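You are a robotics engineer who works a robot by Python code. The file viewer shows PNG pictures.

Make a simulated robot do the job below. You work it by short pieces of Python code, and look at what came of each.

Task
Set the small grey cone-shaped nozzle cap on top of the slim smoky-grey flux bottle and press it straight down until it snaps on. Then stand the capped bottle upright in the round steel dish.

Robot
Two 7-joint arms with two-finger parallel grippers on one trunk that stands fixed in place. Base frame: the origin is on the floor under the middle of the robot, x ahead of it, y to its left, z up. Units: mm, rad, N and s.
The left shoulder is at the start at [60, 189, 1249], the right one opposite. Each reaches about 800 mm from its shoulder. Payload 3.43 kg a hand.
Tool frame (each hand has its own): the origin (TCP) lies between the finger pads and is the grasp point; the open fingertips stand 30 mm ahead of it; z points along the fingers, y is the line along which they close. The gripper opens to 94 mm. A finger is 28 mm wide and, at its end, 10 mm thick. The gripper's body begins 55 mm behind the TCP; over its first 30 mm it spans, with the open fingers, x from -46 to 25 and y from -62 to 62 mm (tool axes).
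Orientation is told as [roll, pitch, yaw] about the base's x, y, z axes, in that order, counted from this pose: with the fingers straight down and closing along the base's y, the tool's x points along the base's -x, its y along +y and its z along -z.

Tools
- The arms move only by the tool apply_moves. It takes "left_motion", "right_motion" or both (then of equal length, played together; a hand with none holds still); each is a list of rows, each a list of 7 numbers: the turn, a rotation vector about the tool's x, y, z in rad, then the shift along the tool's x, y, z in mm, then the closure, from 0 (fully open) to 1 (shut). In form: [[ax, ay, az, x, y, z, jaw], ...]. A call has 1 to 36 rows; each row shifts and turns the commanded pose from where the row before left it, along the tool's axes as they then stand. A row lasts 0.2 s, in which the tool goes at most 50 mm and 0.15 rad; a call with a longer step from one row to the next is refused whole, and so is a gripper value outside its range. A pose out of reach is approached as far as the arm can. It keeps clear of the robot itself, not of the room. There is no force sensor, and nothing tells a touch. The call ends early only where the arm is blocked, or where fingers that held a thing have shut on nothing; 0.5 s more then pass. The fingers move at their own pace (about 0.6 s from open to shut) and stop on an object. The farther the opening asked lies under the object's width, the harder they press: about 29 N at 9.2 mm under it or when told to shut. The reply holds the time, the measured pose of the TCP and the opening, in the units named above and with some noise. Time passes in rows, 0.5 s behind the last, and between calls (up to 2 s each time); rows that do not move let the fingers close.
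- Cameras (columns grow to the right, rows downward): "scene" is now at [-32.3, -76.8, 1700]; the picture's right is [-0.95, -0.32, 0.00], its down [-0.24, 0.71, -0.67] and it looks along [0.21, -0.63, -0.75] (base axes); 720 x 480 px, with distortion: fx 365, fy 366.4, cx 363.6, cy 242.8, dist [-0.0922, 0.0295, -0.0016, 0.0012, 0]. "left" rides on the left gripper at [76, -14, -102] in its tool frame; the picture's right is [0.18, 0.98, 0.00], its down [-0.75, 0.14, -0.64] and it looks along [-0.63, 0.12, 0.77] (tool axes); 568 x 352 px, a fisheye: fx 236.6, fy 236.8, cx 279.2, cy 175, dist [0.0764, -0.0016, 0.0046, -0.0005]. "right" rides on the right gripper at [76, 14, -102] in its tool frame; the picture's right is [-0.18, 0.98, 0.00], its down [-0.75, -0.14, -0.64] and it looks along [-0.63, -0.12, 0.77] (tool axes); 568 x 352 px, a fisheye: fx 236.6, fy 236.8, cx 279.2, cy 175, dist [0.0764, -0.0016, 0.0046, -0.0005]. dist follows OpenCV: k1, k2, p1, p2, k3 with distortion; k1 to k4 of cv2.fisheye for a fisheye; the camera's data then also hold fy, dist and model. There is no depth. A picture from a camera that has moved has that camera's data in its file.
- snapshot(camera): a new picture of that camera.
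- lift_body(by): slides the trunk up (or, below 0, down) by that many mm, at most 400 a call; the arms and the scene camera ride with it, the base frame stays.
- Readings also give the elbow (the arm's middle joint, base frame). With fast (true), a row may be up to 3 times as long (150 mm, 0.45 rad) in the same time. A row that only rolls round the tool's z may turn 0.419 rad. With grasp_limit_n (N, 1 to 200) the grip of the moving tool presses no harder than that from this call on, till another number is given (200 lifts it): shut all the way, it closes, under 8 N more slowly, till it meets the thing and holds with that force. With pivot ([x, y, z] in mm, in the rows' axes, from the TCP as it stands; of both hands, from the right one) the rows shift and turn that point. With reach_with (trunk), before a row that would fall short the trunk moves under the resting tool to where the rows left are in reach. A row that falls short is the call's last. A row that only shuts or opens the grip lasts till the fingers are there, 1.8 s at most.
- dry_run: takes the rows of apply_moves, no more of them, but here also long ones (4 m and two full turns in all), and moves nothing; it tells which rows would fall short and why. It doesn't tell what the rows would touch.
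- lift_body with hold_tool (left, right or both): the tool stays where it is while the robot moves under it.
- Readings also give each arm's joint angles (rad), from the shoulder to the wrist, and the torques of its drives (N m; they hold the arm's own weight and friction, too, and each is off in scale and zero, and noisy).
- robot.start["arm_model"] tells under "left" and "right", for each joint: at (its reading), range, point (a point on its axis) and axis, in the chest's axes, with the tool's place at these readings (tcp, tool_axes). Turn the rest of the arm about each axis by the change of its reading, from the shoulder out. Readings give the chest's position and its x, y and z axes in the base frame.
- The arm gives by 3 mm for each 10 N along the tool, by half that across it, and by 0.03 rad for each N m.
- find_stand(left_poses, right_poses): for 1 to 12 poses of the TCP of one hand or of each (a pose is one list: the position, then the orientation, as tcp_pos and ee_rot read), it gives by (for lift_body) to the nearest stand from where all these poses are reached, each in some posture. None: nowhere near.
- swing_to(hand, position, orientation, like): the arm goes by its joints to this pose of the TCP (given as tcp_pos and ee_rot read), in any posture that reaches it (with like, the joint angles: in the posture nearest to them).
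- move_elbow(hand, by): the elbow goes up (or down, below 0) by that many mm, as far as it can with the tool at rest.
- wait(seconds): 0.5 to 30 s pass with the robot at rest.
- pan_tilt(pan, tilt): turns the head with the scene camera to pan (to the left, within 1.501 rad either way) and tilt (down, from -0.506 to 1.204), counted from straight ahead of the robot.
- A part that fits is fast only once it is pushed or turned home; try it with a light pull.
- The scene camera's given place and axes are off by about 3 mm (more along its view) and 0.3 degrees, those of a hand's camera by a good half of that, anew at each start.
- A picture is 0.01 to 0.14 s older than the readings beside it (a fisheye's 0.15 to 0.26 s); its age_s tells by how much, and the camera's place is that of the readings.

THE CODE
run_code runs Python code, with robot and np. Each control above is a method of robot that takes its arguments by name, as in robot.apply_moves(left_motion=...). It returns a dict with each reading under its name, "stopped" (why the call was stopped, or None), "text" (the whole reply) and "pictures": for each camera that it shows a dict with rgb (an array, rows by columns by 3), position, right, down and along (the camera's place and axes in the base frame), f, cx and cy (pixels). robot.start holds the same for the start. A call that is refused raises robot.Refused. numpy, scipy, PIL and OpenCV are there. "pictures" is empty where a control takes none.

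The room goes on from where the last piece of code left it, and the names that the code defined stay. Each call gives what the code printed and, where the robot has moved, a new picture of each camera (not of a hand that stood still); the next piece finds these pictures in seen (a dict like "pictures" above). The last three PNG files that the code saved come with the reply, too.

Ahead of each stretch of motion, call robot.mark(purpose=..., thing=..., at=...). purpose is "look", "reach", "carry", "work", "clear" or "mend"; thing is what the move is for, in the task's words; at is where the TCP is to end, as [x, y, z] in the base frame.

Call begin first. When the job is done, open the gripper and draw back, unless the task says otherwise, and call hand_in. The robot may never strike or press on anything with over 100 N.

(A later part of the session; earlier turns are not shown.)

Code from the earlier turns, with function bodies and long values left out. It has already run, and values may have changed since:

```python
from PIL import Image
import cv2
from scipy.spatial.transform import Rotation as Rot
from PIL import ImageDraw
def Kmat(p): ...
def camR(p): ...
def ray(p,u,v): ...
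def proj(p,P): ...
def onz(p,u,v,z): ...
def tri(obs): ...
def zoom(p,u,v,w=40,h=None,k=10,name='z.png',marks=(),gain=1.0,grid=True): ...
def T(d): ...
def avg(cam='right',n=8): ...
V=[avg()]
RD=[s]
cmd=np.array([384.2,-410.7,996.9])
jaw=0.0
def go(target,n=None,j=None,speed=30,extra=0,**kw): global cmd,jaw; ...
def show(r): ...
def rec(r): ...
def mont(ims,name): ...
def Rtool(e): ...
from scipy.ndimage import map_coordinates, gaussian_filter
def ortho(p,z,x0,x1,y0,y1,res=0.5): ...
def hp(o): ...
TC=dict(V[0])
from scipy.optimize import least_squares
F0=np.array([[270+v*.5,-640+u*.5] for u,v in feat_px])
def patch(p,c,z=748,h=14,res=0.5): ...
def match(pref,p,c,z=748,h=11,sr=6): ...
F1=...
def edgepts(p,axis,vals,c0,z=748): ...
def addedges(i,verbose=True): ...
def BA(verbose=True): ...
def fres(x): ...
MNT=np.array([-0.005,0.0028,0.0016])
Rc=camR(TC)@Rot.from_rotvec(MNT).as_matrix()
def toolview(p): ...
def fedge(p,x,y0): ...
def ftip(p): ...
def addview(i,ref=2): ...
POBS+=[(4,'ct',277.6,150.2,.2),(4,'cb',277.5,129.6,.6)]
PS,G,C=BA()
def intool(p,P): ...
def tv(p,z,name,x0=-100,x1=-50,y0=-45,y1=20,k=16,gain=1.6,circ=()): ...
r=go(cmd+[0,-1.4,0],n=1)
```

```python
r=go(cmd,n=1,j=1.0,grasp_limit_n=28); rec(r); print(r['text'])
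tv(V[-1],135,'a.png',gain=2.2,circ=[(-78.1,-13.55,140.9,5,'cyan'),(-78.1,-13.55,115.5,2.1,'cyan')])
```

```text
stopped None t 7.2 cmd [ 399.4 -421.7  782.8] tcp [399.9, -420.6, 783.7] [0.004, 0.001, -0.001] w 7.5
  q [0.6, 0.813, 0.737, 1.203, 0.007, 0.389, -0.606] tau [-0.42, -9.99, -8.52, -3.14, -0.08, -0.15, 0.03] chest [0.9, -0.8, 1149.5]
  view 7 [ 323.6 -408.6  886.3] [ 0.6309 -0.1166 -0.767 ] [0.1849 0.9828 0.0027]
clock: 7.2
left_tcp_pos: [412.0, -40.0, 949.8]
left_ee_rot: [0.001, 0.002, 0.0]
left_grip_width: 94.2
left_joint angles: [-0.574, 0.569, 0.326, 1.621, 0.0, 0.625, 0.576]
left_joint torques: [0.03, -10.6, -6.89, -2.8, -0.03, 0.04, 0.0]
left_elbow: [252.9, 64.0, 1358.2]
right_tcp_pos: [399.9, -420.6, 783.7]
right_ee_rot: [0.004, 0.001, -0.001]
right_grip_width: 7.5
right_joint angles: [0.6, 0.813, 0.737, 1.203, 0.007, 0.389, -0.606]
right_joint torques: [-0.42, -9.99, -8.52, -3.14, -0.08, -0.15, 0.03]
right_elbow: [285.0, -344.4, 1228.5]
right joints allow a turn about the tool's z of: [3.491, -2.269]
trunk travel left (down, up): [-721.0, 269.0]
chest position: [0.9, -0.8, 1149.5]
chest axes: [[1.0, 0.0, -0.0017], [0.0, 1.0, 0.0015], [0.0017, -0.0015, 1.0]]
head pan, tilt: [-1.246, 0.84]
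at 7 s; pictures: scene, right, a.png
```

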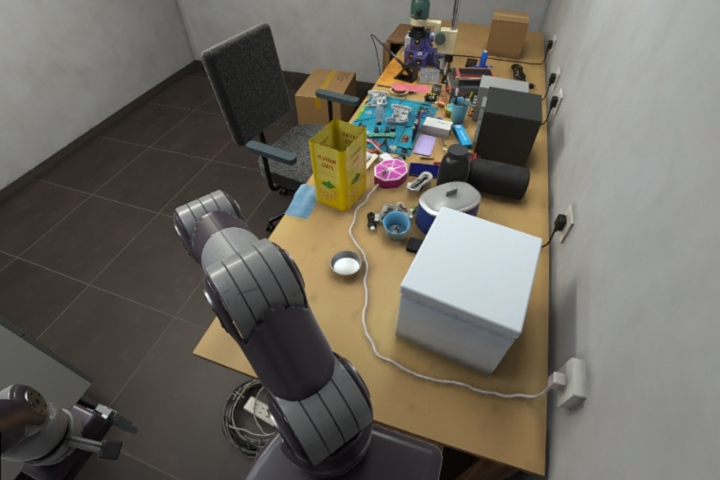

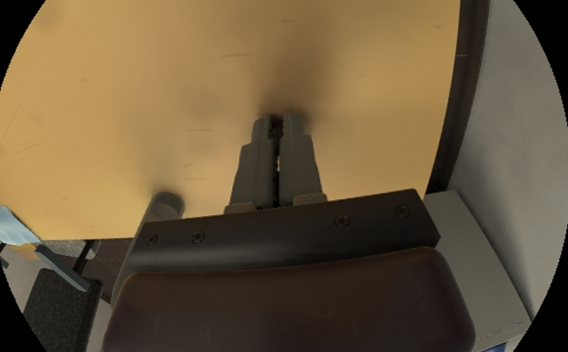

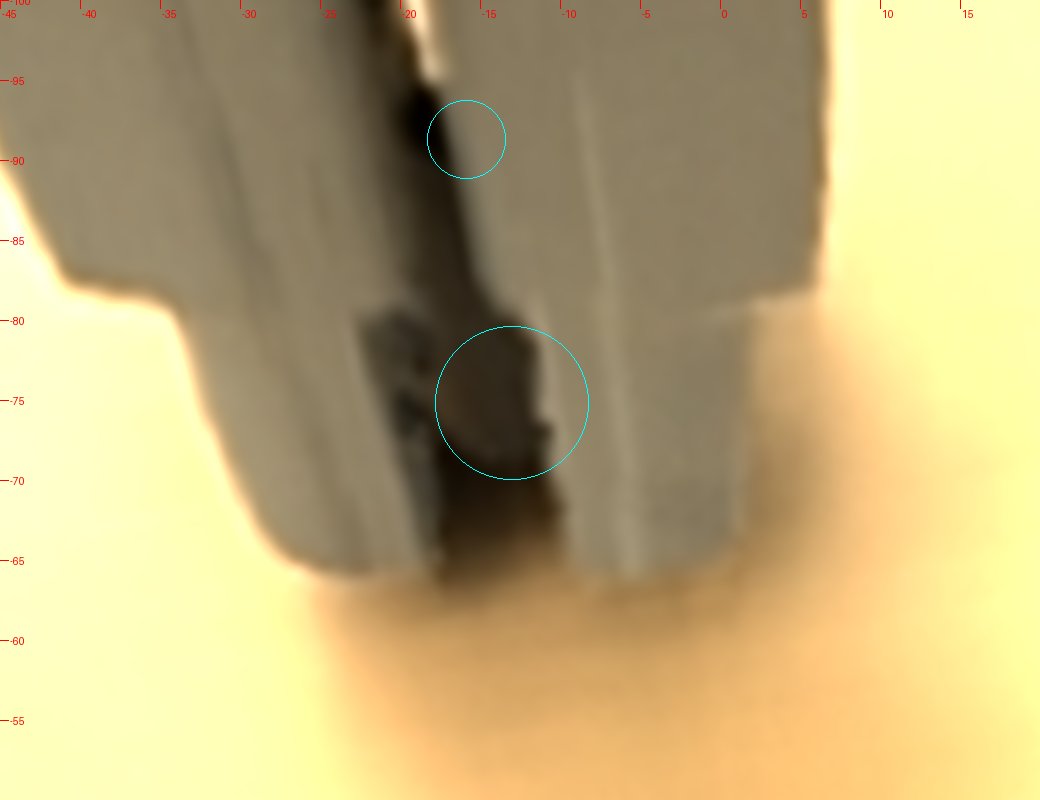

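```python
def path(ctrl,n,j=None,**kw):
    "Bezier from cmd through control points, eased"
    global cmd,jaw
    from math import comb
    P=np.vstack([cmd]+[np.array(c,float) for c in ctrl]); m=len(P)-1
    u=np.linspace(0,1,400); B=sum(comb(m,k)*(u**k*(1-u)**(m-k))[:,None]*P[k] for k in range(m+1))
    L=np.r_[0,np.cumsum(np.linalg.norm(np.diff(B,axis=0),axis=1))]
    t=np.arange(n+1)/n; f=0.3*t+0.7*(3*t**2-2*t**3)
    W=np.stack([np.interp(f*L[-1],L,B[:,a]) for a in range(3)],1)
    j1=jaw if j is None else j
    rows=[[0,0,0]+T((W[i+1]-W[i]).tolist())+[float(jaw+(j1-jaw)*t[i+1])] for i in range(n)]
    print(W.round(0).tolist())
    r=robot.apply_moves(right_motion=rows,**kw); cmd=P[-1].copy(); jaw=j1; show(r); return r
cmd_grasp=cmd.copy()
robot.mark(purpose='carry',thing='nozzle cap',at=[453.4,-537,892])
r=path([[399.4,-421.7,935],[425,-475,940],[453.4,-537.3,932]],8); rec(r)
zoom(V[-1],278,110,45,45,k=11,name='a.png',gain=1.5)
tv(V[-1],135,'b.png',gain=2.2,x1=-40,circ=[(-78.1,-13.55,140.9,5,'cyan'),(-78.1,-13.55,115.5,2.1,'cyan')])
```

```text
[[399.0, -422.0, 783.0], [399.0, -422.0, 799.0], [400.0, -423.0, 827.0], [403.0, -429.0, 862.0], [409.0, -441.0, 898.0], [421.0, -467.0, 925.0], [435.0, -498.0, 934.0], [447.0, -523.0, 934.0], [453.0, -537.0, 932.0]]
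stopped None t 9.2 cmd [ 453.4 -537.3  932. ] tcp [452.7, -536.6, 934.2] [0.004, 0.001, -0.001] w 7.6
  q [0.726, 0.864, 0.386, 0.939, 0.003, 0.951, -0.728] tau [-0.64, -11.71, -11.04, -5.66, -0.17, -0.09, 0.08] chest [1.1, -1.4, 1149.6]
  view 8 [ 377.4 -524.2 1037.5] [ 0.63   -0.1164 -0.7678] [0.1849 0.9828 0.0027]
at 9 s; pictures: scene, right, a.png, b.png
```

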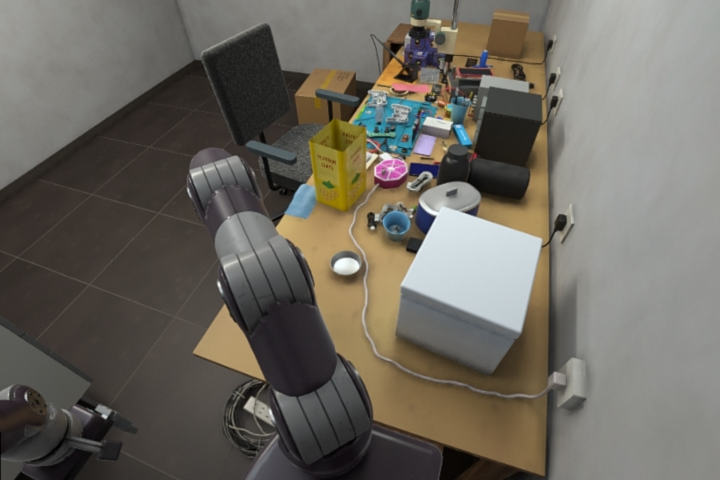

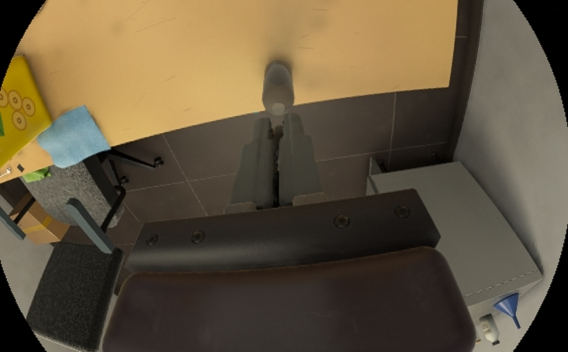

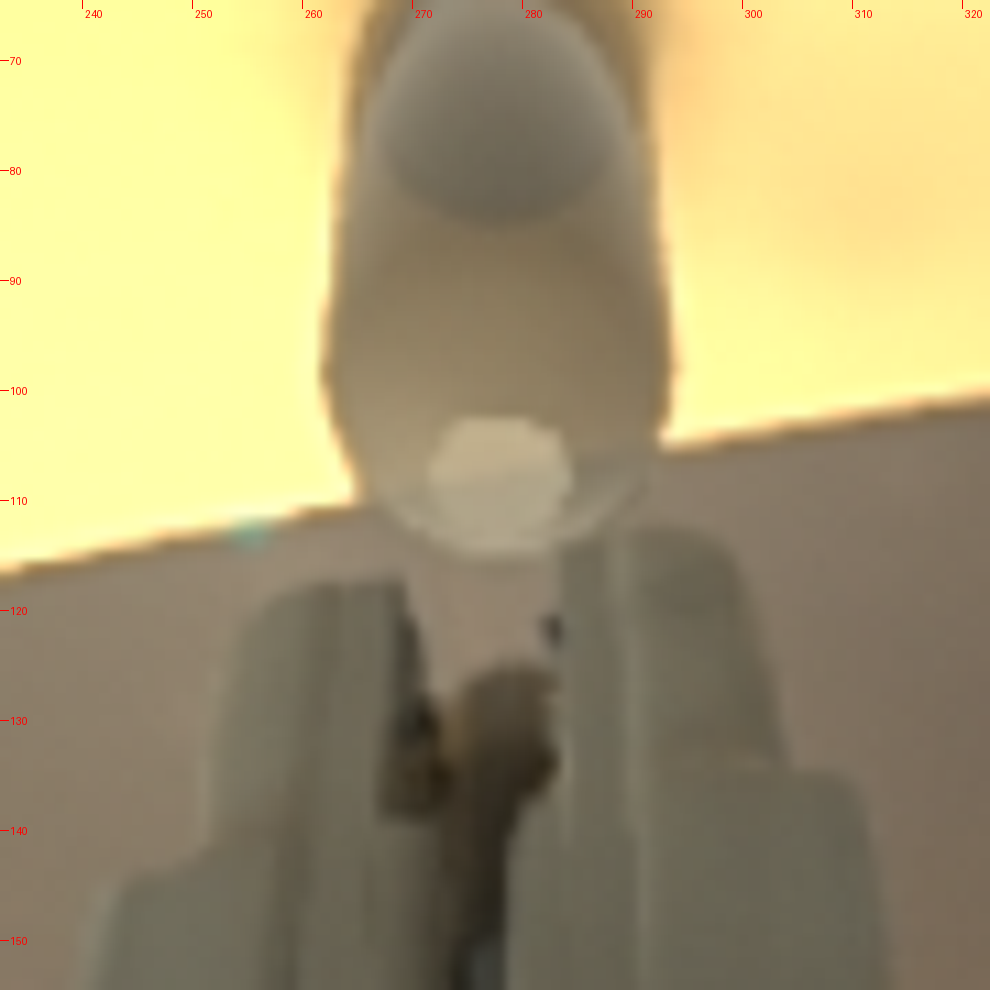

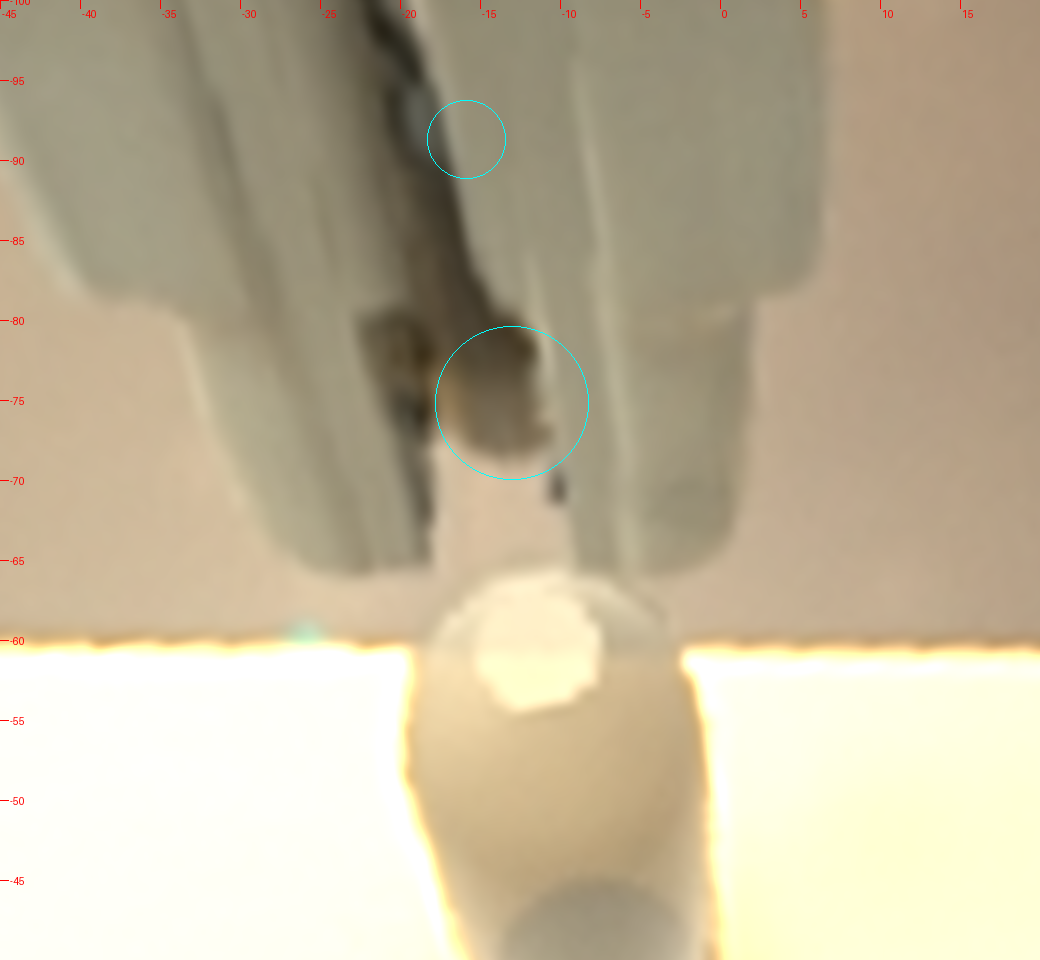

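```python
V[8]=avg(n=30)
mont([tv(V[i],135,None,x0=-100,x1=-65,y0=-25,y1=-5,k=24,gain=g,circ=[(-78.3,-13.7,140.9,4.8,'cyan'),(-78.3,-13.7,115.5,2.05,'cyan')]) for i,g in((6,1.8),(7,4),(8,3))],'a.png')
np.set_printoptions(linewidth=220,suppress=True)
for i in (6,8):
    print(i,'blue'); print(np.c_[np.arange(144,160),V[i]['rgb'][144:160,270:286,2].round(0)].astype(int))
print(np.c_[np.arange(120,140),V[8]['rgb'][120:140,268:288,0].round(0)].astype(int))
print(np.c_[np.arange(120,140),V[6]['rgb'][120:140,268:288,2].round(0)].astype(int))
mont([Image.fromarray(np.clip(V[i]['rgb'][115:165,265:293]*g,0,255).astype(np.uint8)).resize((28*16,50*16),Image.NEAREST) for i,g in((6,1.8),(7,4),(8,3))],'b.png')
```

```text
6 blue
[[144  59  59  57  58  59  49  38  41  40  39  38  34  30  24  28  64]
 [145  65  63  61  62  62  53  42  42  41  39  37  34  29  24  30  69]
 [146  68  66  65  66  66  59  47  41  40  39  35  31  28  23  32  74]
 [147  70  68  67  68  70  64  52  38  38  36  32  29  26  23  38  78]
 [148  71  71  70  71  73  71  58  36  35  41  42  37  28  25  47  80]
 [149  72  76  75  74  77  79  66  37  47  70  79  72  48  30  51  80]
 [150  76  81  77  76  78  81  75  62  89  99 104 102  86  62  63  80]
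 [151  72  84  81  80  81  82  81  79  97 102 106 104  94  82  82  84]
 [152  67  82  83  82  83  84  85  87  95  97 102 101  92  87  88  86]
 [153  69  83  86  84  85  85  87  90  92  93  96  95  89  87  90  86]
 [154  76  89  88  86  87  87  89  92  92  92  94  91  89  90  90  86]
 [155  81  93  89  87  87  87  89  96  98  98  99  98  96  92  88  87]
 [156  78  96  92  90  89  89  90  94  94  94  96  95  94  89  87  87]
 [157  69  92  93  92  90  90  91  91  91  91  92  92  92  88  88  89]
 [158  62  96  95  92  91  91  92  92  92  92  92  93  92  90  90  90]
 [159  56 100  97  94  93  93  93  94  93  93  93  94  93  92  93  92]]
8 blue
[[144  46  41  36  30  28  25  22  20  23  50  58  59  58  57  58  57]
 [145  45  41  36  32  29  25  22  20  22  50  58  58  57  56  58  57]
 [146  45  41  35  34  30  25  22  19  22  50  57  57  57  56  58  57]
 [147  44  41  35  34  30  24  21  19  23  50  57  57  56  56  57  56]
 [148  44  39  34  34  29  24  22  21  26  51  57  56  56  55  55  56]
 [149  44  38  34  33  30  24  22  22  27  52  57  56  56  55  54  56]
 [150  44  39  33  32  26  22  24  27  32  55  58  56  56  55  54  56]
 [151  44  39  34  31  24  24  31  34  36  56  58  56  55  55  54  56]
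 [152  44  39  34  30  22  26  36  36  37  57  58  55  55  55  54  55]
 [153  44  39  34  28  20  25  38  37  37  57  58  55  54  55  54  55]
 [154  44  39  34  29  19  24  36  36  37  58  58  55  55  54  54  55]
 [155  43  38  33  30  19  21  31  33  39  59  58  55  54  54  54  54]
 [156  43  39  32  28  24  24  23  22  45  60  57  54  54  54  54  54]
 [157  42  38  33  29  28  26  18  19  45  59  57  54  54  54  54  54]
 [158  42  38  34  30  27  22  16  23  47  59  56  54  54  54  54  54]
 [159  42  37  34  31  21  14  17  31  55  59  55  54  54  54  54  54]]
[[120  67  65  86  99  98  98 100 101 100  99  99  99  99  98  92  83  80  77  76  76]
 [121  66  57  69  95  98  98  99 101 100 100  98  98  98  93  74  59  76  77  76  75]
 [122  66  51  55  87  96  98 100 101 100  99  98  99  99  95  74  54  71  76  76  74]
 [123  65  51  51  80  95  98  99 101 101  99  99  99  98  96  82  65  73  76  76  75]
 [124  65  51  51  74  94  98  98 100 101  98  94  93  91  91  86  76  77  77  76  75]
 [125  64  50  50  70  93  98  97  97  94  88  80  79  76  78  79  78  79  76  76  75]
 [126  63  51  54  69  94  99  95  87  78  69  63  63  61  62  65  70  79  76  75  75]
 [127  62  51  54  68  91  97  88  73  61  58  58  59  57  57  61  69  79  77  75  74]
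 [128  62  51  48  50  72  85  79  66  57  55  56  57  55  56  66  81  82  77  75  74]
 [129  61  47  40  37  57  73  72  63  56  55  55  55  53  53  60  74  80  77  74  74]
 [130  57  42  35  26  41  64  68  60  54  53  52  52  51  50  58  72  78  75  74  73]
 [131  53  38  33  30  37  60  65  59  52  50  49  48  47  46  56  72  80  75  74  73]
 [132  53  40  37  39  41  58  62  55  49  45  44  43  42  42  50  68  83  76  74  73]
 [133  53  45  44  43  42  53  56  51  44  41  41  40  39  38  40  56  85  76  73  73]
 [134  52  45  45  41  35  41  47  46  40  38  39  37  36  35  34  51  85  77  73  73]
 [135  51  45  39  39  29  32  40  43  38  37  37  35  34  33  41  62  86  77  74  73]
 [136  50  46  40  39  32  32  39  41  37  36  35  33  33  35  51  76  84  76  74  73]
 [137  48  44  41  39  32  34  39  39  36  35  34  33  41  51  62  77  82  75  73  73]
 [138  49  44  38  37  36  39  41  40  36  35  32  33  51  65  71  75  80  74  73  72]
 [139  58  54  49  45  44  42  42  40  36  33  31  35  59  72  73  74  79  73  72  72]]
[[120  26  28  31  32  32  33  34  33  31  30  29  28  28  27  29  29  30  33  35  37]
 [121  24  26  29  30  30  31  32  31  30  28  28  27  27  26  28  28  29  31  34  36]
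 [122  24  26  28  28  29  30  30  30  28  28  27  26  25  25  25  26  28  31  32  34]
 [123  22  24  26  27  27  28  29  29  27  27  28  27  26  25  25  24  27  31  33  34]
 [124  21  22  25  26  26  27  27  28  28  28  28  27  26  25  24  23  26  30  34  36]
 [125  20  22  24  26  26  27  27  28  29  28  28  27  26  24  22  22  24  29  34  38]
 [126  20  22  25  26  27  27  28  28  29  28  29  28  28  26  24  22  23  26  32  39]
 [127  20  22  24  25  26  26  27  28  28  28  29  29  29  27  24  24  24  24  29  39]
 [128  20  22  23  25  26  24  25  27  29  30  31  32  31  28  27  25  24  24  25  34]
 [129  21  22  24  25  26  24  25  26  29  31  31  31  30  29  27  26  25  25  26  36]
 [130  23  24  25  26  27  26  26  26  29  32  32  32  31  29  28  26  25  25  27  40]
 [131  24  25  25  26  27  26  25  26  29  31  31  32  31  30  28  27  26  25  27  44]
 [132  25  25  26  26  27  26  26  26  28  31  33  33  33  32  30  28  26  25  28  46]
 [133  26  26  26  26  27  27  27  26  28  31  33  35  34  33  30  28  26  25  29  49]
 [134  28  28  27  27  27  26  27  27  28  30  33  35  35  33  30  29  27  24  31  52]
 [135  29  28  29  28  28  28  28  28  28  31  35  36  36  34  31  29  26  24  37  56]
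 [136  31  31  31  31  30  30  30  30  31  34  37  38  38  35  32  30  27  25  41  60]
 [137  33  33  32  33  34  35  32  30  31  35  38  40  39  37  33  30  27  26  50  67]
 [138  34  35  35  34  35  36  33  30  32  38  40  40  39  37  33  30  26  28  59  72]
 [139  36  38  36  36  38  38  34  32  34  38  40  41  39  35  32  29  25  30  64  75]]
at 9 s; pictures: a.png, b.png
```

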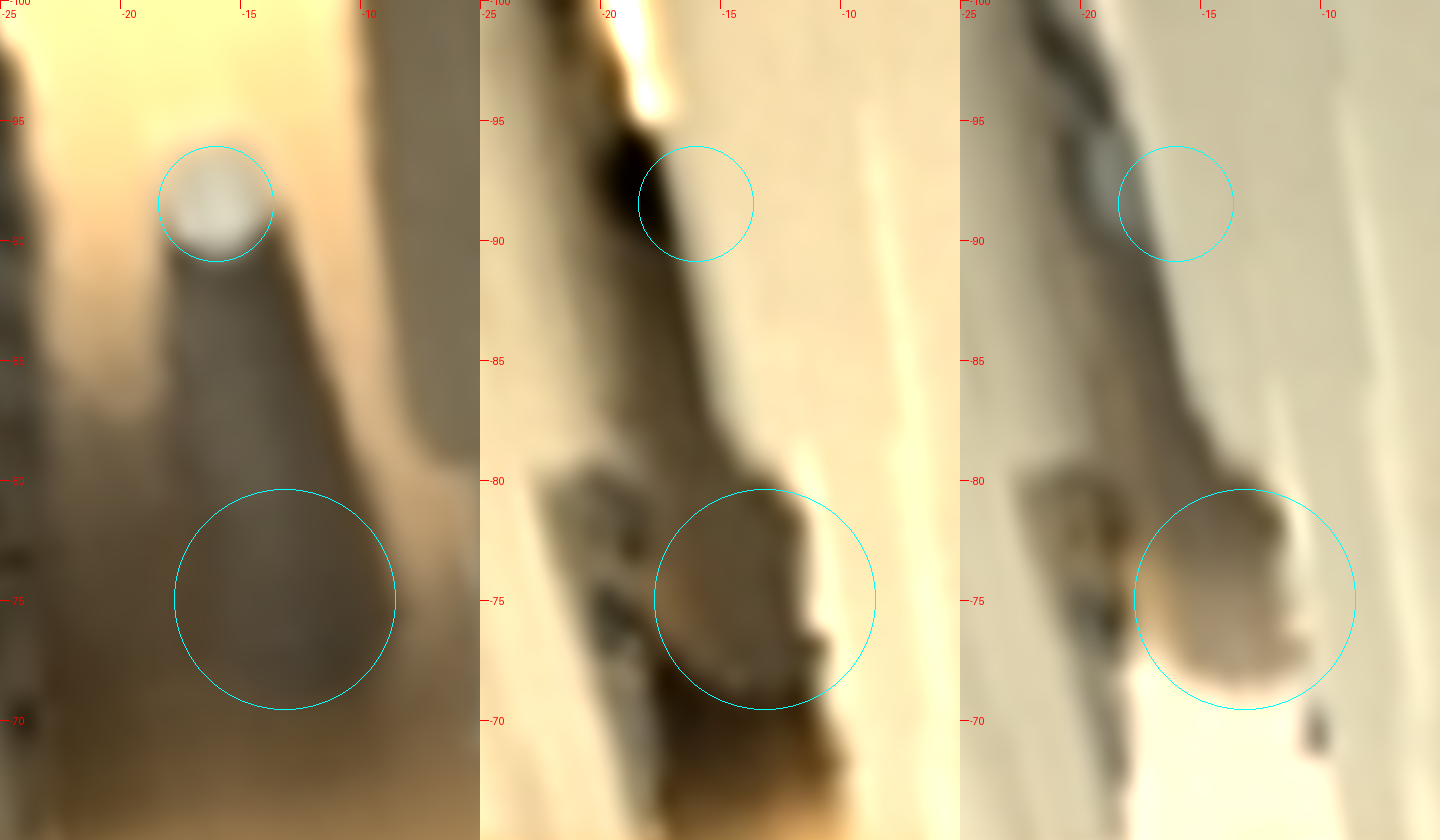

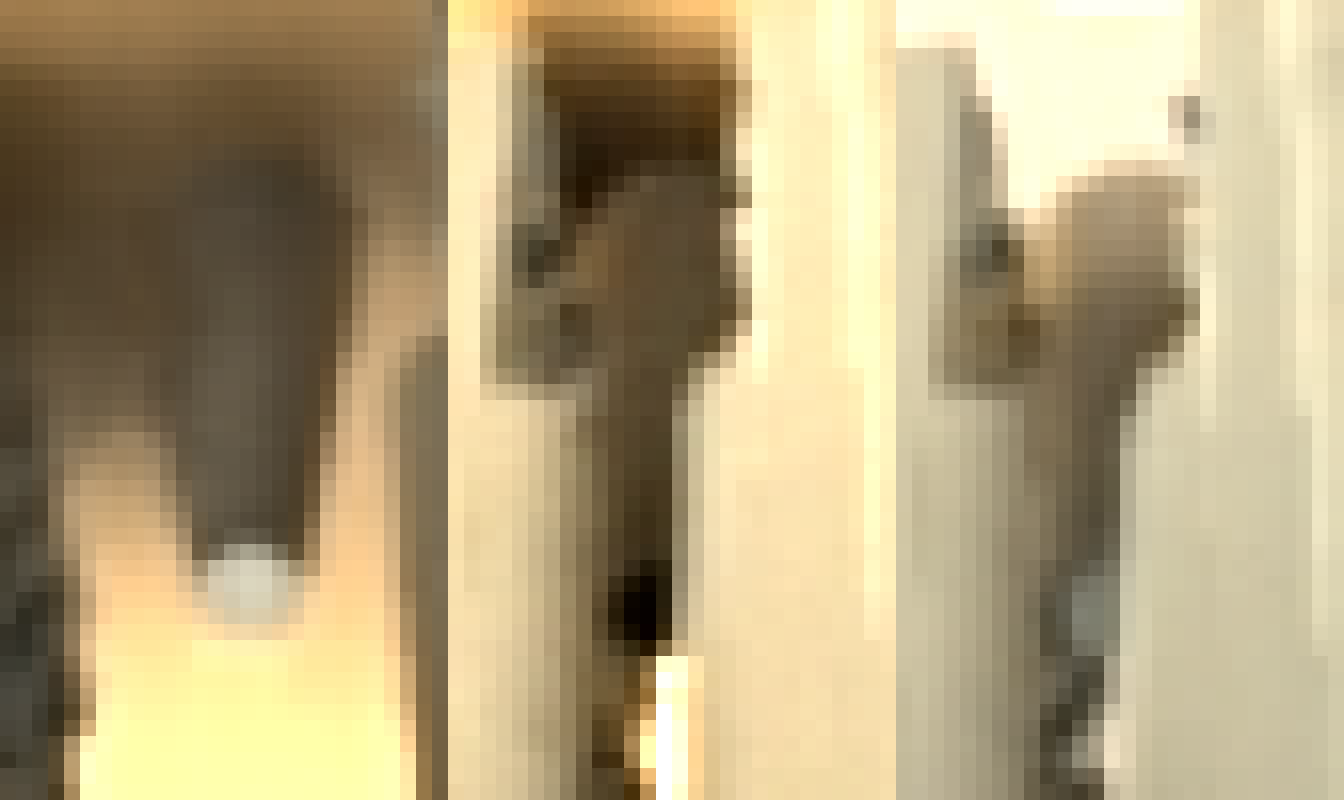

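```python
F2=np.array([[200+v*.5,-900+u*.5] for u,v in [(425,281),(466,258),(503,312),(425,315),(155,268)]])
FE=np.vstack([F0,F1,F2])+[2.5,0.3]
def mkview(i,d,m):
    R=Rot.from_rotvec(d[3:]).as_matrix()@camR(V[i])@Rot.from_rotvec(m).as_matrix()
    p=dict(V[i]); p.update(position=V[i]['position']+d[:3],right=R[:,0],down=R[:,1],along=R[:,2],R=R); return p
def match2(pref,p,c,z,h=11,sr=5):
    for q in (p,pref):
        uv=proj(q,[[c[0]+a,c[1]+b,z] for a in(-8,8) for b in(-h,h)])
        if uv.min()<1 or uv[:,0].max()>566 or uv[:,1].max()>350: return None
    g0,o0=patch(pref,c,z,h+8); g1,o1=patch(p,c,z,h+sr+8)
    for o,b in((o0,14),(o1,14+2*sr)):
        oo=o[b+8:-b-8,b:-b]
        if (oo[...,0]-oo[...,2]).min()<45: return None
    f=lambda g:(gaussian_filter(g,1.8)-gaussian_filter(g,7))[16:-16,16:-16].astype(np.float32)
    t=f(g0)[8:-8]; s_=f(g1)[8:-8]
    m=cv2.matchTemplate(s_,t,cv2.TM_CCOEFF_NORMED).astype(float); i,j=np.unravel_index(m.argmax(),m.shape)
    if m.max()<0.78 or i in(0,m.shape[0]-1) or j in (0,m.shape[1]-1): return None
    gx=(m[i+1,j]-m[i-1,j])/2;gy=(m[i,j+1]-m[i,j-1])/2
    H=np.array([[m[i+1,j]-2*m[i,j]+m[i-1,j],(m[i+1,j+1]-m[i+1,j-1]-m[i-1,j+1]+m[i-1,j-1])/4],[0,m[i,j+1]-2*m[i,j]+m[i,j-1]]]);H[1,0]=H[0,1]
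    if np.linalg.eigvalsh(-H).min()<=0: return None
    d=-np.linalg.solve(H,[gx,gy]); sh=(np.array([i,j])+d)*.5-sr
    Cv=np.linalg.inv(-H*4)*max(1-m.max(),0.03)*0.2+np.eye(2)*0.08**2
    return proj(p,[c[0]+sh[0],c[1]+sh[1],z])[0],sh,np.linalg.cholesky(np.linalg.inv(Cv)).T
def crays(uv):
    n=cv2.fisheye.undistortPoints(np.array(uv,float).reshape(-1,1,2),Kmat(TC),np.array(TC['dist']))[:,0]
    d=np.c_[n,np.ones(len(n))]; return d/np.linalg.norm(d,axis=1)[:,None]
ST=dict(m=MNT.copy(),d={},g=np.array(G),f=FE.copy()); FO={}; EO={}
def observe(i,ref=2):
    p=mkview(i,ST['d'].get(i,np.zeros(6)),ST['m']); pr=mkview(ref,ST['d'].get(ref,np.zeros(6)),ST['m']); z=ST['g'][0]
    FO[i]=[]
    for k,c in enumerate(FE):
        m=match2(pr,p,c,z)
        if m is not None: FO[i].append((k,m[0],m[2]))
    EO[i]=[]
    for ax,vals,c0 in((0,np.arange(-790,-305,15),501),(1,np.arange(325,490,12),-299)):
        e=edgepts(p,ax,vals,c0,z)
        if len(e)<4: continue
        t=np.array([a[0] for a in e]);d=np.array([a[1] for a in e]); ok=abs(d-np.median(d))<1.5
        if ok.sum()<3: continue
        pf=np.polyfit(t[ok],d[ok],1); ok=abs(d-np.polyval(pf,t))<.5
        EO[i]+=[(ax,a[2]) for a,o in zip(e,ok) if o]
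def BA2(verbose=True):
    n=len(V); R0=np.array([camR(v) for v in V]); p0=np.array([v['position'] for v in V])
    tcp=np.array([r_['right_tcp_pos'] for r_ in RD]); Rt=np.array([Rtool(r_['right_ee_rot']) for r_ in RD])
    fi=np.array([i for i in FO for o in FO[i]]);fk=np.array([o[0] for i in FO for o in FO[i]]);fr=crays([o[1] for i in FO for o in FO[i]]);fw=np.array([o[2] for i in FO for o in FO[i]])
    ei=np.array([i for i in EO for o in EO[i]]);ea=np.array([o[0] for i in EO for o in EO[i]]);er=crays([o[1] for i in EO for o in EO[i]])
    pr=crays([o[2:4] for o in POBS])
    def res(x):
        m=x[:3];D=x[3:3+6*n].reshape(n,6);g=x[3+6*n:17+6*n];f=x[17+6*n:].reshape(-1,2);zt=g[0]
        R=Rot.from_rotvec(D[:,3:]).as_matrix()@R0@Rot.from_rotvec(m).as_matrix();pos=p0+D[:,:3]
        out=[m/0.003,(g[11:14]-[76,14,-102])/2,(D[:,:3]/1.1).ravel(),(D[:,3:]/0.002).ravel(),((pos-tcp-Rt@g[11:14])/1.1).ravel(),((f-FE)/20).ravel()]
        d=np.einsum('nij,nj->ni',R[fi],fr);P=pos[fi]+d*((zt-pos[fi,2])/d[:,2])[:,None]
        out.append(np.einsum('nij,nj->ni',fw,P[:,:2]-f[fk]).ravel())
        d=np.einsum('nij,nj->ni',R[ei],er);t=(zt-pos[ei,2])/d[:,2];P=pos[ei]+d*t[:,None]
        out.append(np.where(ea==0,P[:,0]-g[7]-g[8]*(P[:,1]+500),P[:,1]-g[9]-g[10]*(P[:,0]-420))/t*245/0.3)
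        pt={'ct':[g[1],g[2],g[3]],'cb':[g[1],g[2],zt],'bt':[g[4],g[5],g[6]],'bb':[g[4],g[5],zt]}
        for o,rr in zip(POBS,pr):
            c=R[o[0]].T@(np.array(pt[o[1]])-pos[o[0]]); out.append((c/np.linalg.norm(c)-rr)*245/o[4])
        res.parts=out
        return np.concatenate(out)
    x0=np.concatenate([ST['m']]+[ST['d'].get(i,np.zeros(6)) for i in range(n)]+[ST['g'],ST['f'].ravel()])
    sol=least_squares(res,x0,loss='soft_l1',f_scale=1.5,x_scale='jac'); x=sol.x; res(x)
    ST.update(m=x[:3],d={i:x[3+6*i:9+6*i] for i in range(n)},g=x[3+6*n:17+6*n],f=x[17+6*n:].reshape(-1,2))
    ps=[mkview(i,ST['d'][i],ST['m']) for i in range(n)]; g=ST['g']
    if verbose:
        sd=np.sqrt(np.diag(np.linalg.inv(sol.jac.T@sol.jac)))
        print('mount',x[:3].round(4),sd[:3].round(4),'rms feat',res.parts[6].std().round(2),'edge',res.parts[7].std().round(2))
        print('g',g.round(2).tolist())
        for i in range(n): print(i,len(FO[i]),len(EO[i]),ST['d'][i][:3].round(2),ST['d'][i][3:].round(4),'ft',ftip(ps[i]).round(2))
        zt=g[0];pt={'ct':[g[1],g[2],g[3]],'cb':[g[1],g[2],zt],'bt':[g[4],g[5],g[6]],'bb':[g[4],g[5],zt]}
        print([(i,a,(proj(ps[i],pt[a])[0]-[u,v]).round(2).tolist()) for i,a,u,v,_ in POBS])
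    return ps,g
POBS+=[(6,'ct',280.0,151.3,.2),(8,'bt',277.9,108.5,.2)]
for it in range(3):
    for i in range(len(V)): observe(i)
    PS,G=BA2(it==2)
for i in (6,7): print(i,'cap base in tool',intool(PS[i],[G[1],G[2],G[0]]),'tip',intool(PS[i],G[1:4]),proj(PS[i],G[1:4]),proj(PS[i],[G[1]-4.9,G[2]+.9,G[0]]))
print('bottle top in tool',intool(PS[8],G[4:7]))
def circ(p,c,r,col=(0,255,0),n=24):
    a=np.linspace(0,2*np.pi,n,endpoint=False); return [(u,v,col) for u,v in proj(p,np.array(c)+np.c_[r*np.cos(a),r*np.sin(a),0*a])]
mont([zoom(V[8],278,88,22,34,k=14,name=None,gain=1.4,marks=circ(PS[8],G[4:7],5.3)+circ(PS[8],[G[4],G[5],G[0]],14)),
      zoom(V[3],279,118,12,17,k=28,name=None,gain=1.4,marks=circ(PS[3],G[1:4],2)+circ(PS[3],[G[1],G[2],G[0]],4.9))],'a.png')
```

```text
mount [-0.0051 -0.0002 -0.0004] [0.0014 0.002  0.0023] rms feat 0.86 edge 0.41
g [746.5, 401.69, -420.57, 771.69, 455.4, -536.22, 855.68, 501.64, -0.0, -300.97, 0.0, 75.88, 14.18, -102.95]
0 28 43 [ 0.49 -0.41  0.16] [-0.0003 -0.      0.0011] ft [ 387.31 -410.39 1065.95]
1 29 39 [ 0.68 -0.48  0.16] [-0.0011 -0.0016 -0.0016] ft [ 386.99 -410.79  966.45]
2 31 33 [ 0.41 -1.64 -0.26] [-0.0005 -0.0012 -0.0006] ft [ 402.61 -420.42  869.57]
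3 22 26 [-1.14 -2.69 -0.96] [ 0.0034  0.0019 -0.0005] ft [ 401.25 -420.01  781.61]
4 19 18 [-0.05 -0.03  2.13] [-0.0032  0.0052 -0.0001] ft [ 401.53 -418.98  754.1 ]
5 18 18 [0.34 0.56 0.26] [-0.0005 -0.0016  0.    ] ft [ 401.91 -419.13  752.64]
6 16 18 [-0.12  1.06 -0.12] [-0.0014 -0.0012 -0.    ] ft [ 401.8  -420.41  752.3 ]
7 19 18 [ 0.16  0.61 -0.13] [ 0.0003 -0.0028  0.0008] ft [ 402.21 -421.58  751.67]
8 18 38 [-1.07  2.68 -0.94] [0.006  0.0018 0.0008] ft [ 453.99 -534.32  901.53]
[(0, 'ct', [-0.06, -0.08]), (1, 'ct', [0.05, -0.17]), (2, 'ct', [-0.18, -0.13]), (3, 'ct', [-0.08, -0.17]), (0, 'cb', [-0.06, 0.28]), (1, 'cb', [-0.18, 0.0]), (2, 'cb', [-0.21, 0.14]), (3, 'cb', [-0.01, 0.23]), (0, 'bt', [0.15, -0.01]), (2, 'bt', [0.13, 0.09]), (0, 'bb', [-0.01, -0.33]), (1, 'bb', [0.27, -0.45]), (2, 'bb', [0.84, -0.66]), (4, 'ct', [0.05, 0.06]), (4, 'cb', [0.44, 0.01]), (6, 'ct', [0.08, 0.1]), (8, 'bt', [-0.3, -0.01])]
6 cap base in tool [ 0.11961154 -0.15382556  5.79444325] tip [  0.0571171   -0.19396713 -19.3933625 ] [[280.07776625 151.39638656]] [[279.87183928 123.67383634]]
7 cap base in tool [0.51901165 1.01301509 5.16160289] tip [  0.48984696   1.0011659  -20.0262927 ] [[281.95538731 151.10096429]] [[281.50688808 123.30394087]]
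bottle top in tool [-1.61942137 -2.1578701  45.8351472 ]
at 9 s; pictures: a.png
```

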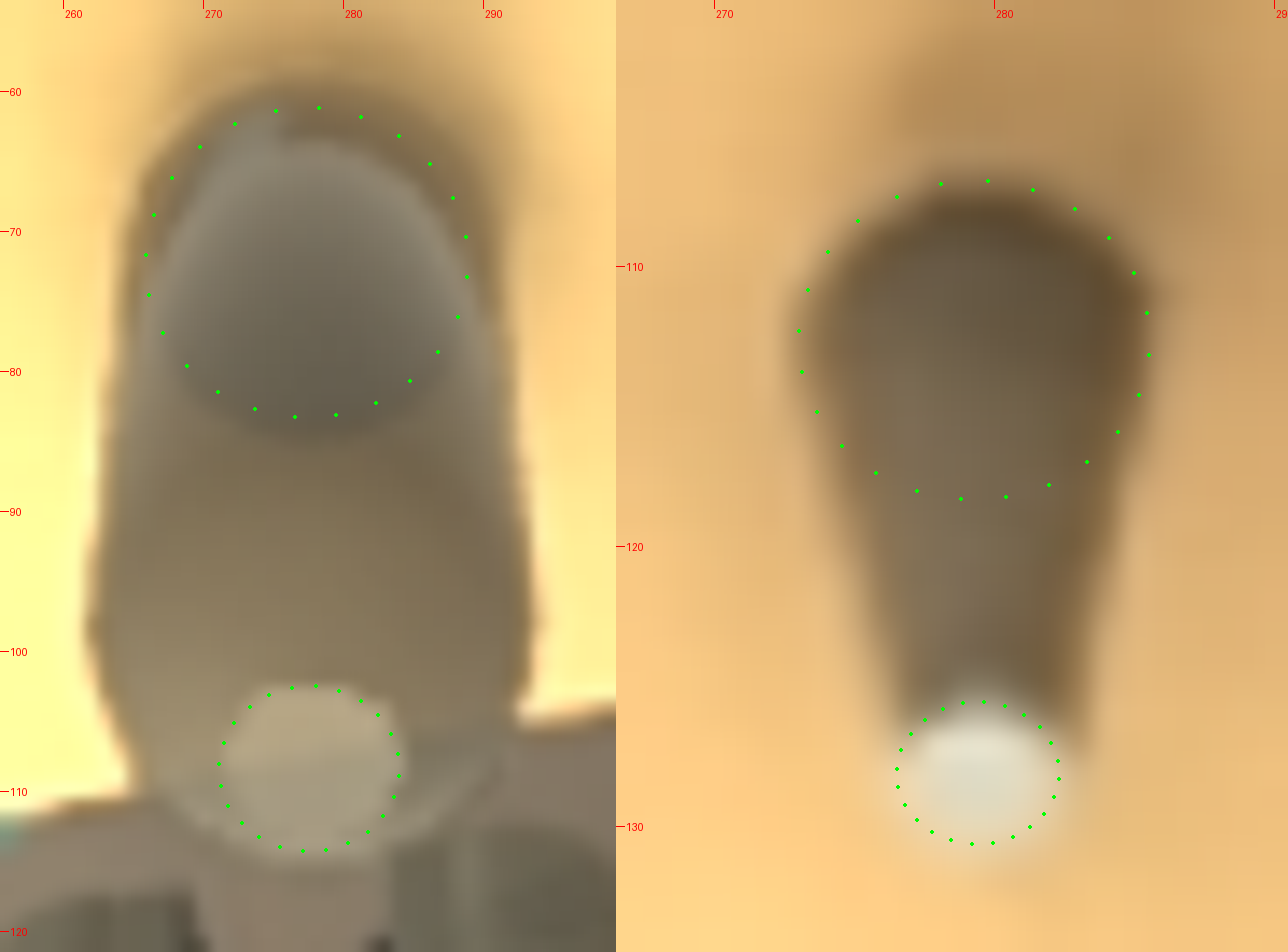

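```python
cmdR=np.diag([-1,1,-1.])
CAP=np.array([-0.45,-0.1,5.0])      # cap base centre from the fingertip centre, tool axes
def go2(d,rot=(0,0,0),n=1,j=None,extra=0,piv=(0,0,35),ease=0.5,**kw):
    "shift the point piv (tool axes) by d (base), turning by rot (base) about it"
    global cmd,cmdR,jaw
    d=np.array(d,float);rot=np.array(rot,float);piv=np.array(piv,float)
    t=np.arange(n+1)/n; f=(1-ease)*t+ease*(3*t**2-2*t**3); j1=jaw if j is None else j
    c0=cmd+cmdR@piv; Rs=[Rot.from_rotvec(rot*a).as_matrix()@cmdR for a in f]; Ps=[c0+d*a-R@piv for a,R in zip(f,Rs)]
    rows=[Rot.from_matrix(Rs[i].T@Rs[i+1]).as_rotvec().tolist()+(Rs[i].T@(Ps[i+1]-Ps[i])).tolist()+[float(jaw+(j1-jaw)*t[i+1])] for i in range(n)]+[[0]*6+[j1]]*extra
    r=robot.apply_moves(right_motion=rows,**kw); cmd=Ps[-1];cmdR=Rs[-1];jaw=j1; show(r); return r
def capw(p): return ftip(p)+p['R']@Rc.T@CAP
def update():
    global PS,G
    i=len(V)-1
    for it in range(2):
        observe(i); PS,G=BA2(False)
    p=PS[i]; Rt=p['R']@Rc.T
    print('view',i,'feat',len(FO[i]),len(EO[i]),'d',ST['d'][i][:3].round(2),ST['d'][i][3:].round(4),'cap',capw(p).round(2),'top-cap',(G[4:7]-capw(p)).round(2),'cap axis',(Rt@[0,-0.054,-1]).round(3))
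e=G[4:7]-capw(PS[8]); print(e)
r=go2([e[0],e[1]+0.2,e[2]+8],rot=[-0.058,0,0],n=4,extra=2); rec(r); update()
def look(i=-1,name='a.png'):
    mont([zoom(V[i],278,108,24,38,k=13,name=None,gain=1.7,marks=circ(PS[i],G[4:7],5.3)+circ(PS[i],[G[4],G[5],G[0]],15)+circ(PS[i],capw(PS[i]),4.9,(0,255,255))),zoom(V[i],278,128,20,32,k=15,name=None,gain=2.3)],name)
look()
```

```text
[  0.9785671   -1.83233609 -40.85090664]
stopped None t 10.5 cmd [ 454.4 -536.9  899.1] tcp [453.4, -535.1, 900.5] [-0.056, -0.001, -0.001] w 7.6
  q [0.705, 0.887, 0.433, 0.953, -0.056, 0.831, -0.668] tau [-0.21, -11.61, -11.13, -5.49, -0.1, -0.1, -0.02] chest [1.0, -1.1, 1149.6]
  view 9 [ 376.9 -514.9 1003.5] [ 0.6314 -0.16   -0.7588] [ 0.1842  0.9814 -0.0537]
view 9 feat 15 37 d [ 0.33 -0.7  -1.19] [-0.0004 -0.0038 -0.0006] cap [ 456.3  -537.5   863.95] top-cap [-1.07  1.44 -8.11] cap axis [-0.003  0.005  1.001]
at 11 s; pictures: scene, right, a.png
```

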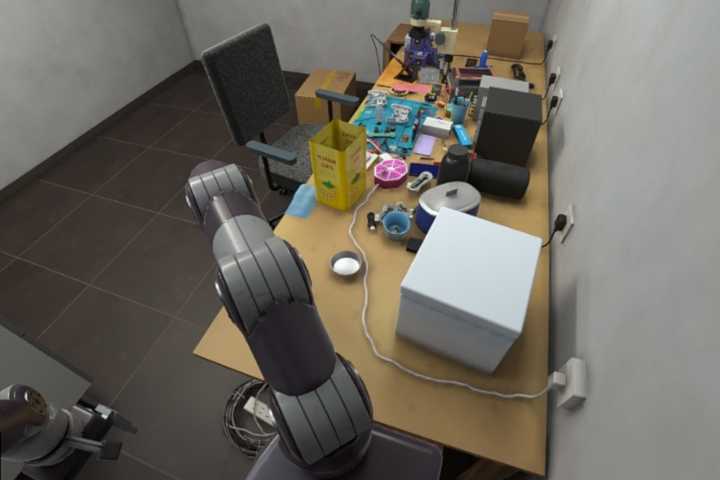

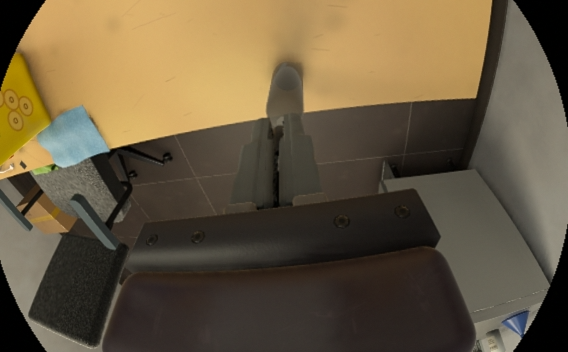

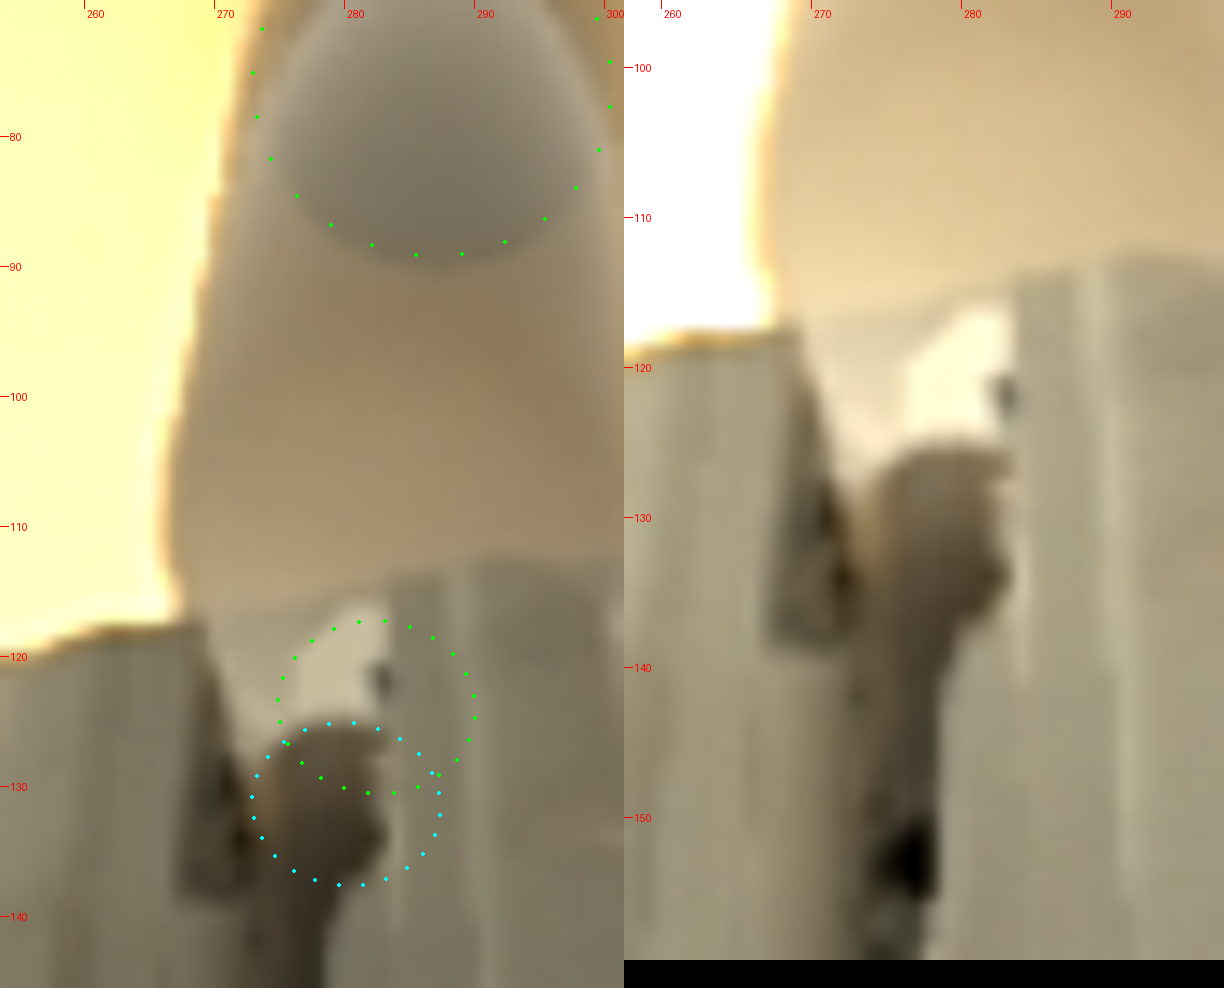

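```python
def sil(i,zs=np.arange(765,836,6)):
    p=PS[i]; out=[]
    v=np.array([G[4],G[5]])-p['position'][:2]; D=np.linalg.norm(v); v/=D; w=np.array([-v[1],v[0]])
    for z in zs:
        es=[]
        for sg in(-1,1):
            s_=np.arange(10,21.01,.1); P=np.c_[np.array([G[4],G[5]])+sg*s_[:,None]*w,np.full(len(s_),z)]; uv=proj(p,P)
            g=(map_coordinates(p['rgb'][...,0],[uv[:,1],uv[:,0]],order=1)/255)**2.2
            dg=np.gradient(gaussian_filter(g,4)); k=dg.argmax(); ww=np.clip(dg-.3*dg[k],0,None); es.append(sg*(ww*s_).sum()/ww.sum())
        out.append((int(z),round(float(np.mean(es)),2),round(float(es[1]-es[0])/2,2)))
    print(i,'w',w.round(2),out)
for i in (0,2,8,9): sil(i)
print(np.c_[np.arange(112,128),V[9]['rgb'][112:128,270:286,2].round(0)].astype(int))
p=avg(); print(np.abs(p['rgb']-V[9]['rgb']).mean(),p['position'],p['age_s'])
mont([zoom(V[9],284,95,24,38,k=13,name=None,gain=1.2,marks=circ(PS[9],G[4:7],5.3)+circ(PS[9],[G[4],G[5],G[0]],15.5)),zoom(p,284,95,24,38,k=13,name=None,gain=1.2)],'a.png')
```

```text
0 w [0.69 0.72] [(765, -0.29, 16.11), (771, -0.3, 16.13), (777, -0.31, 15.68), (783, -0.33, 15.76), (789, -0.52, 15.61), (795, -0.48, 15.37), (801, -0.5, 15.34), (807, -0.51, 15.04), (813, -0.47, 14.92), (819, -0.36, 14.82), (825, -0.19, 14.65), (831, -0.58, 14.22)]
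2 w [0.7  0.71] [(765, -0.5, 16.0), (771, -0.32, 16.01), (777, -0.33, 15.72), (783, -0.47, 15.59), (789, -0.39, 15.34), (795, -0.42, 15.32), (801, -1.15, 14.45), (807, -1.26, 14.27), (813, -1.23, 14.18), (819, -1.22, 14.0), (825, -1.09, 14.12), (831, -1.86, 14.7)]
8 w [0.18 0.98] [(765, 0.41, 16.4), (771, 0.53, 16.27), (777, 0.37, 16.15), (783, 0.16, 16.07), (789, 0.13, 15.77), (795, 0.09, 15.59), (801, 0.28, 15.49), (807, 0.32, 15.33), (813, 0.35, 15.2), (819, 0.16, 15.19), (825, 0.18, 15.03), (831, 0.2, 14.92)]
9 w [0.25 0.97] [(765, 0.4, 16.45), (771, 0.51, 16.2), (777, 0.44, 16.08), (783, 0.4, 15.98), (789, 0.51, 15.74), (795, 0.43, 15.75), (801, 0.46, 15.55), (807, 0.44, 15.42), (813, 0.41, 15.34), (819, 0.53, 15.24), (825, 0.42, 15.21), (831, 0.54, 14.89)]
[[112  71  71  71  71  71  70  70  70  69  69  69  68  68  68  68  67]
 [113  73  73  72  72  72  72  71  71  70  69  69  69  69  69  68  68]
 [114  74  74  74  74  73  74  73  73  72  72  71  70  70  67  63  62]
 [115  75  76  76  75  75  75  75  74  73  70  69  68  68  66  59  59]
 [116  77  76  75  75  75  74  73  72  70  70  75  79  79  73  60  60]
 [117  76  76  74  74  73  73  73  71  70  76  88  93  93  82  62  59]
 [118  75  76  75  74  75  75  74  74  77  88  93  93  93  84  61  58]
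 [119  73  78  76  76  76  76  76  80  91  93  93  94  94  84  62  59]
 [120  68  80  79  78  78  78  82  91  92  92  93  95  90  78  63  60]
 [121  56  80  81  80  79  79  82  92  92  92  93  89  70  50  60  61]
 [122  43  73  81  81  80  79  83  92  92  92  94  93  70  42  56  60]
 [123  37  67  83  84  82  81  84  93  93  93  94  96  79  52  58  60]
 [124  34  59  80  86  85  84  86  91  86  86  84  88  82  64  63  61]
 [125  34  51  75  82  87  85  78  72  64  63  60  65  67  62  63  60]
 [126  36  48  70  76  80  74  57  43  40  40  37  39  42  49  62  60]
 [127  35  43  68  73  66  50  36  36  38  37  34  34  37  47  61  60]]
1.75582207139618 [ 376.9 -514.9 1003.5] 0.206
at 11 s; pictures: a.png
```

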